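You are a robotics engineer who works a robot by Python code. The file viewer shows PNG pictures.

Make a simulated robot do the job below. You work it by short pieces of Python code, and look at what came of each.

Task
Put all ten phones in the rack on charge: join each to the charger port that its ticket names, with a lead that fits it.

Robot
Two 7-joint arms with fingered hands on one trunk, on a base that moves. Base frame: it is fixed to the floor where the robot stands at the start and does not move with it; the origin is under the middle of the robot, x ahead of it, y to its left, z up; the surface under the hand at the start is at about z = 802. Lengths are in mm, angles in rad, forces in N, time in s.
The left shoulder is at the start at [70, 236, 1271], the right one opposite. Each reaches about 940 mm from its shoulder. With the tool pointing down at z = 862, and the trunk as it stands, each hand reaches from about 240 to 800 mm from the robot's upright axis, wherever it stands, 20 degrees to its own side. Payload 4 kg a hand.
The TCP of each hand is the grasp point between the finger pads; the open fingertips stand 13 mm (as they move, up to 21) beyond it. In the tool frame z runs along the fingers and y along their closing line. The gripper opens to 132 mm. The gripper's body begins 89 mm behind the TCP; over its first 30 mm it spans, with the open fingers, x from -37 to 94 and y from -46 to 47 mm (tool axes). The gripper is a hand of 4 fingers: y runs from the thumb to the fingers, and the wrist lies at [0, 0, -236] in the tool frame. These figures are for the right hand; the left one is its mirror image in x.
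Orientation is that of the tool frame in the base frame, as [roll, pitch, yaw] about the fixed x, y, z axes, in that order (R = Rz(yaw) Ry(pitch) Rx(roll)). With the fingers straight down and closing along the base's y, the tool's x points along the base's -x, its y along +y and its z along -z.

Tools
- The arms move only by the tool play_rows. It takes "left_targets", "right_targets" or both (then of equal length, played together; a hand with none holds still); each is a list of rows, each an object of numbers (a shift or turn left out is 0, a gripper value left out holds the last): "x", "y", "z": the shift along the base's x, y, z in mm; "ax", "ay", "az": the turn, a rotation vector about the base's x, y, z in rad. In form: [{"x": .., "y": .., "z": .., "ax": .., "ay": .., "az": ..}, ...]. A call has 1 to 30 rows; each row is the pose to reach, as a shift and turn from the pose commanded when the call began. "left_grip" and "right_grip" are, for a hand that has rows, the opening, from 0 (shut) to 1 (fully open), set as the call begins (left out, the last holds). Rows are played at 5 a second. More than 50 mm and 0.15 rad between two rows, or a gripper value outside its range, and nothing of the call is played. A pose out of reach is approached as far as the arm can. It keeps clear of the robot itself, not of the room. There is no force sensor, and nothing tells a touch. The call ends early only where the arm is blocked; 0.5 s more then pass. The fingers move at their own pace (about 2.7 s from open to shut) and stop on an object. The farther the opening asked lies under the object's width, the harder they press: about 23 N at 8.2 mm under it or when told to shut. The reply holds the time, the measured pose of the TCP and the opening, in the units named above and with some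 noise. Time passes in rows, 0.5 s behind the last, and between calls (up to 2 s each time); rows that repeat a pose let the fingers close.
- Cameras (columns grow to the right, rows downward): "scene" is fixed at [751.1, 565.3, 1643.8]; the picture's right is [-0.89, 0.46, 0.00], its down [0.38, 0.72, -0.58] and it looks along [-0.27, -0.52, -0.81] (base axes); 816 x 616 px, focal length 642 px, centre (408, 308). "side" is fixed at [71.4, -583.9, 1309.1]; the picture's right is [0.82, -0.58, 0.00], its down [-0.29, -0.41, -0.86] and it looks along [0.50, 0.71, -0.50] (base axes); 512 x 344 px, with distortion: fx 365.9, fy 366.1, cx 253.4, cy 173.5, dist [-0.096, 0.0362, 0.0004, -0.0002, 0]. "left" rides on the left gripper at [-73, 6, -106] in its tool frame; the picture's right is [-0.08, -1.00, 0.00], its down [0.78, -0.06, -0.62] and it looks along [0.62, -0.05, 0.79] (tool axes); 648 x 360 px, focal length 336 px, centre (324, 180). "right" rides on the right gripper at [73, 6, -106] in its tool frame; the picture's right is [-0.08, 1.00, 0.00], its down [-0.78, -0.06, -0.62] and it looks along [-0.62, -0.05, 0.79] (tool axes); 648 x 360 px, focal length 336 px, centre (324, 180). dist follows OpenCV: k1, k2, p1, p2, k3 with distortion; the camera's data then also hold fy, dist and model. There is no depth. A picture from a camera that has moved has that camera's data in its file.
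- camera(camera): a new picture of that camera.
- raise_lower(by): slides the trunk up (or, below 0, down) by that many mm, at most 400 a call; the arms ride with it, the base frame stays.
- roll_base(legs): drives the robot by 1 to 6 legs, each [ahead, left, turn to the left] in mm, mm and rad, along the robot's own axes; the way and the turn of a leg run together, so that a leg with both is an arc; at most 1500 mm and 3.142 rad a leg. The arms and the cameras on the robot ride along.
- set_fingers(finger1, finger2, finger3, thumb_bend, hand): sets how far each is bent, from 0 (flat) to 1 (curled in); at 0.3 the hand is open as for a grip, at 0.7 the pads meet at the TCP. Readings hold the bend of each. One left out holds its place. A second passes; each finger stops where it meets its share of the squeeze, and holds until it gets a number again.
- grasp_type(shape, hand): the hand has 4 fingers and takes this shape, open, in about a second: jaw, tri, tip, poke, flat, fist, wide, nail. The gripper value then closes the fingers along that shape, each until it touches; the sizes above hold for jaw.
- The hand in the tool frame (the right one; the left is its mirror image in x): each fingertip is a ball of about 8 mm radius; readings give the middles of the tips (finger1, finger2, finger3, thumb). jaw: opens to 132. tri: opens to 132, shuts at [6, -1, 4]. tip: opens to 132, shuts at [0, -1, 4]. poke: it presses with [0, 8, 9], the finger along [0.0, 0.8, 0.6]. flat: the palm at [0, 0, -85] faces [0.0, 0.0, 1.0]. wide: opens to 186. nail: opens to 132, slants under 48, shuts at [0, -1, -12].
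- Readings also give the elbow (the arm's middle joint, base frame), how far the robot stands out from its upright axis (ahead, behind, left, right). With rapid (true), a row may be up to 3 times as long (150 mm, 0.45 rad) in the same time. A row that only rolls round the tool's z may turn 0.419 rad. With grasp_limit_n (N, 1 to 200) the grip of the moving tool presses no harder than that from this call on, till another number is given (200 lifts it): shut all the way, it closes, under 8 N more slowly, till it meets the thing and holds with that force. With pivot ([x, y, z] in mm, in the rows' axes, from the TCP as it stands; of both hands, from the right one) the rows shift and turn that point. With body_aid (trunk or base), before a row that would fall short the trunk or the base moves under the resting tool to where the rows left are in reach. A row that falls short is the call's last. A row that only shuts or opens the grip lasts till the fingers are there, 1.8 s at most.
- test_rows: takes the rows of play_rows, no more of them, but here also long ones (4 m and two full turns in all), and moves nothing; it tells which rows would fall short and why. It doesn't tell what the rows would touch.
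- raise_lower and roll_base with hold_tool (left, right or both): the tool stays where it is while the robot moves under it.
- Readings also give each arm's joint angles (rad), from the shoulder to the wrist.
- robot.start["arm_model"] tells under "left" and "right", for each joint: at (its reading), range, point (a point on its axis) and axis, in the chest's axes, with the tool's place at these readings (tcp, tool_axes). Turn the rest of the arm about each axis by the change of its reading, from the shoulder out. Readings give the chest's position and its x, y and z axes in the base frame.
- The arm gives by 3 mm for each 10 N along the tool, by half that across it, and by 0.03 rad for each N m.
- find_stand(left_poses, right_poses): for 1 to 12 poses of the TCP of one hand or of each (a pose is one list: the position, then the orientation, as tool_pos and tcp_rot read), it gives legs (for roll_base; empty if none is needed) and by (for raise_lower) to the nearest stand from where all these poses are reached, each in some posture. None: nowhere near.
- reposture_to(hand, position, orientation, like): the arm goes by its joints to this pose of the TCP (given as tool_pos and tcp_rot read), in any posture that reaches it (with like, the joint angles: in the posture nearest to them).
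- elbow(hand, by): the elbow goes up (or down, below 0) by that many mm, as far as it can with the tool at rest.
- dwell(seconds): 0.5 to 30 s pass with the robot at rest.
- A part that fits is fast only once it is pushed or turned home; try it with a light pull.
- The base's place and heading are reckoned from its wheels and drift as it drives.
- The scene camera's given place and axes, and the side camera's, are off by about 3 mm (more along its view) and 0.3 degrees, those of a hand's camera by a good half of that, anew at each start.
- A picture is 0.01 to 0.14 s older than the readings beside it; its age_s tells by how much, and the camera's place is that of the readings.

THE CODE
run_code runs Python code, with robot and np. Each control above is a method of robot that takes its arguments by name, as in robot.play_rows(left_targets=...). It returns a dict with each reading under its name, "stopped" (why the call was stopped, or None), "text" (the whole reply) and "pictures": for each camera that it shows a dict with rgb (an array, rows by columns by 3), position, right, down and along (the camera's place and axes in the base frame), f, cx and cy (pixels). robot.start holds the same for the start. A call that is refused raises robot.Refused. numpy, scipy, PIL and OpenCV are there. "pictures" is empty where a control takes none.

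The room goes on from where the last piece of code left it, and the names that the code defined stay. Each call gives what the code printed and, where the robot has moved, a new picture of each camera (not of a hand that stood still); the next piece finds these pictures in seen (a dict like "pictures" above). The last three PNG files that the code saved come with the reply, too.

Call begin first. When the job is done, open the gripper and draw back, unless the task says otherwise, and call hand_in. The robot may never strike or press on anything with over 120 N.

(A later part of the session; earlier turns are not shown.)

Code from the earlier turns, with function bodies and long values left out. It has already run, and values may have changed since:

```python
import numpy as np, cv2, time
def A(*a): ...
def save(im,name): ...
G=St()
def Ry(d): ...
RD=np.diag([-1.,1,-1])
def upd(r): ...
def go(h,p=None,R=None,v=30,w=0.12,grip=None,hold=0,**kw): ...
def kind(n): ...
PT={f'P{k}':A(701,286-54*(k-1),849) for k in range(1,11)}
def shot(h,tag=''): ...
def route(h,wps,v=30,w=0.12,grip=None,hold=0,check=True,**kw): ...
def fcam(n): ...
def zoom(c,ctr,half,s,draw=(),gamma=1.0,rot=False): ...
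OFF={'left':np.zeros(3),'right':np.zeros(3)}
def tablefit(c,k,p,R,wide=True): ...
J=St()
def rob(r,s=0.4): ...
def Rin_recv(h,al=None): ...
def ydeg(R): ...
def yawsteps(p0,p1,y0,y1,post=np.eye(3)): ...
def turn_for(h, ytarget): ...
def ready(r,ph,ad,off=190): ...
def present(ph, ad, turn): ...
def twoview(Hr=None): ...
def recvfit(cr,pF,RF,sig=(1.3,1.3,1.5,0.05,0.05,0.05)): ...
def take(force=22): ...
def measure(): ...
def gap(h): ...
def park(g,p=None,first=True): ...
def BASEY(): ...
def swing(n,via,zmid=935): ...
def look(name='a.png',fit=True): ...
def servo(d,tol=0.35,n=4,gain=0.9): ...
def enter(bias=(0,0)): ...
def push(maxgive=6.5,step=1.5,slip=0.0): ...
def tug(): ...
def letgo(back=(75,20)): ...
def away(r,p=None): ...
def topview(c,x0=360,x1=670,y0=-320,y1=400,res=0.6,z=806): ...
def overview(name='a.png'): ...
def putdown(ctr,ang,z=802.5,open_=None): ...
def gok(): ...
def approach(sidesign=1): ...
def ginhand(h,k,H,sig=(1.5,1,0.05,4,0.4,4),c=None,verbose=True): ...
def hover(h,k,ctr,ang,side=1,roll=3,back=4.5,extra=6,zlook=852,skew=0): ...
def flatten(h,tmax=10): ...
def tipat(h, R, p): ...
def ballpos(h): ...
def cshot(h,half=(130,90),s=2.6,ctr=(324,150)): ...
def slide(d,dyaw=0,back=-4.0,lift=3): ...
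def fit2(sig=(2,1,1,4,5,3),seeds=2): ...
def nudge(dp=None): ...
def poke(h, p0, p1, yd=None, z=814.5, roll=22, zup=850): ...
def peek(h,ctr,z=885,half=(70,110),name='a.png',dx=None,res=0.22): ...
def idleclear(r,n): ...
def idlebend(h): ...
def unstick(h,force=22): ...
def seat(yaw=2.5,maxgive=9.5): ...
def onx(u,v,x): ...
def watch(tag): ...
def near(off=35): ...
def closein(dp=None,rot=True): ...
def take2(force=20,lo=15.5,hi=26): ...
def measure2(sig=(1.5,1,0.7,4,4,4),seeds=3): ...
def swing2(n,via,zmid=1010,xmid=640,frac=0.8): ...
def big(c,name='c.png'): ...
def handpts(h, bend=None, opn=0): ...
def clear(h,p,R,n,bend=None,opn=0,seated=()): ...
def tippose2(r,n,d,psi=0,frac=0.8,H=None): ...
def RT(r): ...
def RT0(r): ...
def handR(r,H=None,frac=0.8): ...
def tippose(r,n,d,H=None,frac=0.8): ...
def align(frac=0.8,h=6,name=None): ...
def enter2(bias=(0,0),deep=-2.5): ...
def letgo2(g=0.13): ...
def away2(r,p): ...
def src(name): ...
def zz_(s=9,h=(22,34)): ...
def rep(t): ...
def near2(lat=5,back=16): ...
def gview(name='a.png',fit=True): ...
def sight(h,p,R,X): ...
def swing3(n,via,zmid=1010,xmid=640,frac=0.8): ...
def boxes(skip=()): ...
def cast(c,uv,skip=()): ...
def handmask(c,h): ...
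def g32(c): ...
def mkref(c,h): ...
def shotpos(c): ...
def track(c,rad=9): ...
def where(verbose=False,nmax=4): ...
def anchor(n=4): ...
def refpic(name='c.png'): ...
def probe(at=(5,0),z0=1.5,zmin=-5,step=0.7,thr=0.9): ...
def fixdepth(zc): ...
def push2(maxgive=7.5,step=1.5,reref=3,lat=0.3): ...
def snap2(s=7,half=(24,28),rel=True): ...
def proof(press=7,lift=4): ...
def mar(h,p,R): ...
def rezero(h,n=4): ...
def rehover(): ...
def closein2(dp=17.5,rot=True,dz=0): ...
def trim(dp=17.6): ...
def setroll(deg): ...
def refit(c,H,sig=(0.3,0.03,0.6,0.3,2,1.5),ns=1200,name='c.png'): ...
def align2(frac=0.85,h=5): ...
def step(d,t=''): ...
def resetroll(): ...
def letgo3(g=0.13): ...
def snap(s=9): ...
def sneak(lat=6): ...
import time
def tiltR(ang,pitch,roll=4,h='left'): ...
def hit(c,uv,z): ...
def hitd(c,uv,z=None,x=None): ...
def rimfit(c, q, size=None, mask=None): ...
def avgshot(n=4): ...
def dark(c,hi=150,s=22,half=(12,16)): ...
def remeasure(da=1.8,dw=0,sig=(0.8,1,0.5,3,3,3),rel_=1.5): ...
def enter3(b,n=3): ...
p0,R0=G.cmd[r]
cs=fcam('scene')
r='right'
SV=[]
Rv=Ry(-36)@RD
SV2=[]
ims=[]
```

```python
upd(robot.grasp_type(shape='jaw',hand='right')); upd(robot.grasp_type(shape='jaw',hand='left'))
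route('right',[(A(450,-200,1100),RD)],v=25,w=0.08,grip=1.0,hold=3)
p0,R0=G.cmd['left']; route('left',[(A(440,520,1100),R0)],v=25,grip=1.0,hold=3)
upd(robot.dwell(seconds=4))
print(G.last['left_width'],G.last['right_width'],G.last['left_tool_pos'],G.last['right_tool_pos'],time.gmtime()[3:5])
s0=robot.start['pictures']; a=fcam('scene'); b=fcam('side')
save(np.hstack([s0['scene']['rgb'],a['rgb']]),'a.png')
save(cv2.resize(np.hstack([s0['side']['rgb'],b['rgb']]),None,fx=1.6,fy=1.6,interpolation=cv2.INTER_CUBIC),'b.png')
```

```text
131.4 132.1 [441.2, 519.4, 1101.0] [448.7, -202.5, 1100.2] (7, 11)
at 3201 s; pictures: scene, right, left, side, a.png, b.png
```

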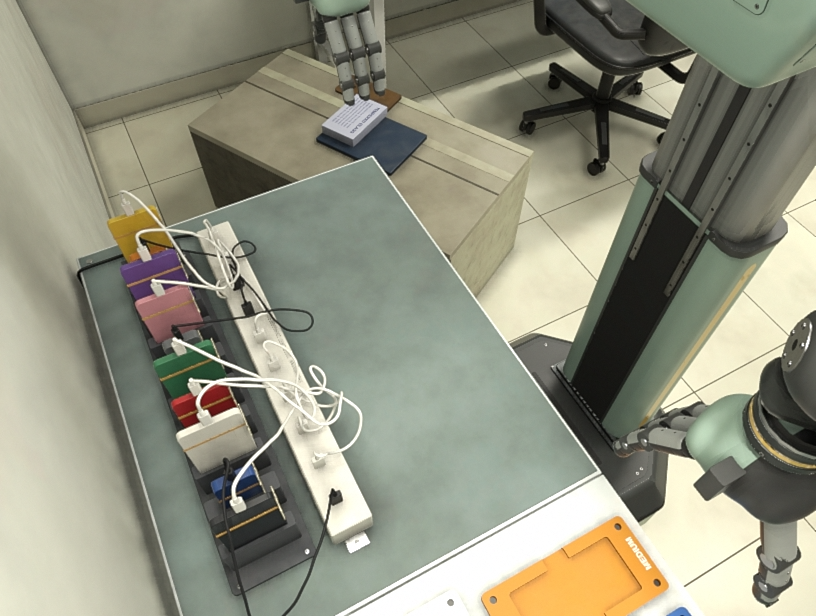

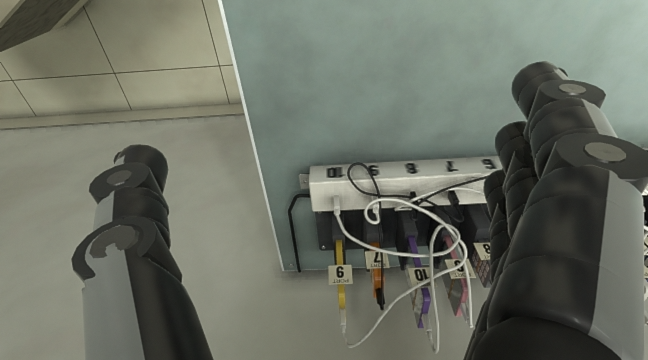

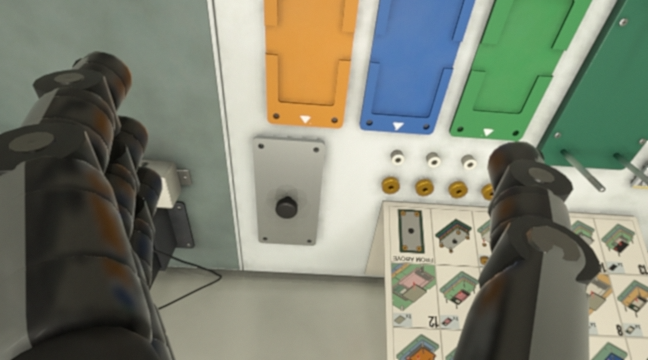

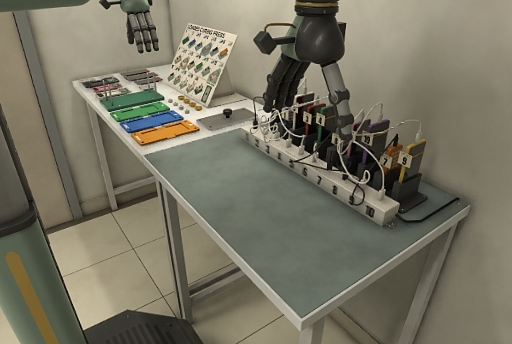

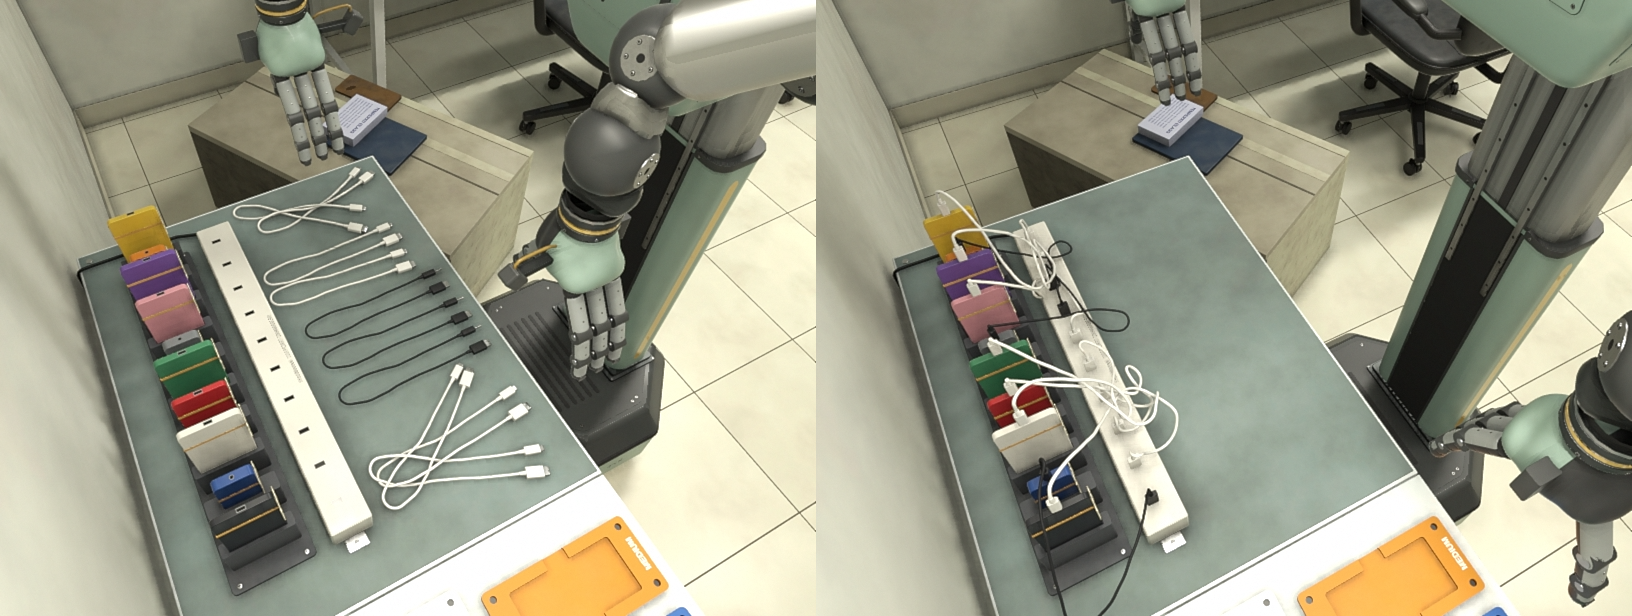

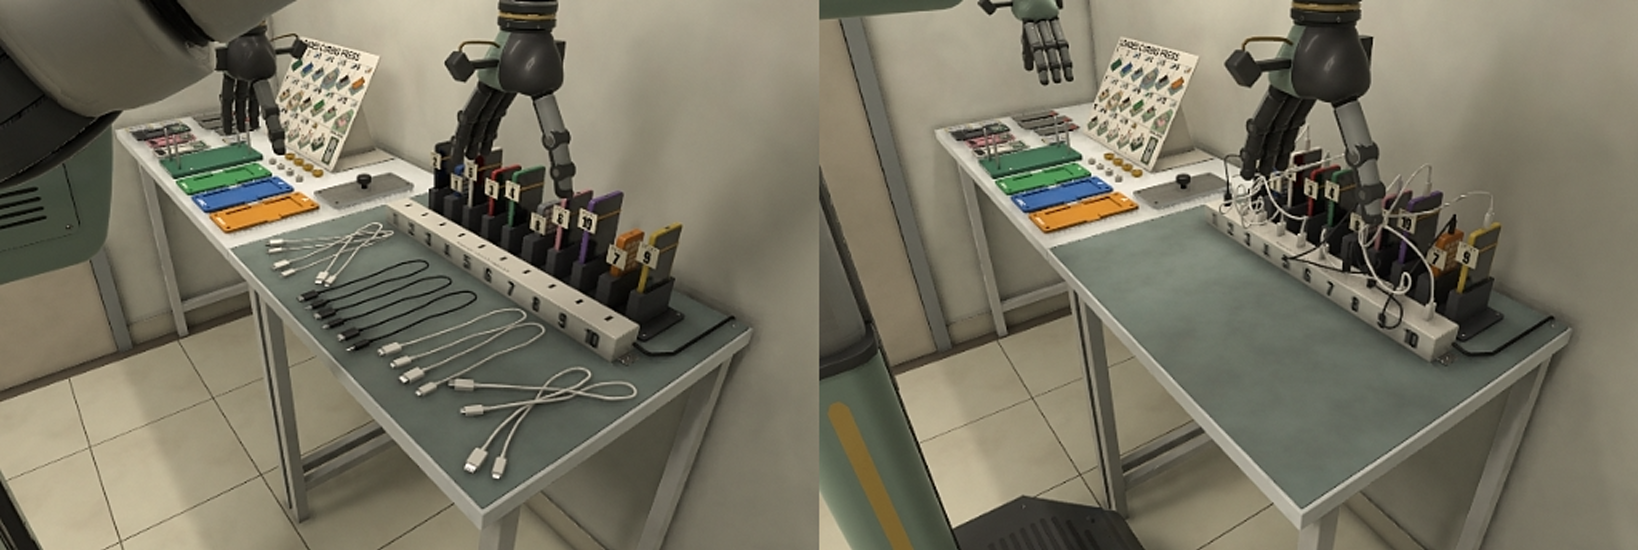

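Request:
hand_in()

```text
Handed in.
```

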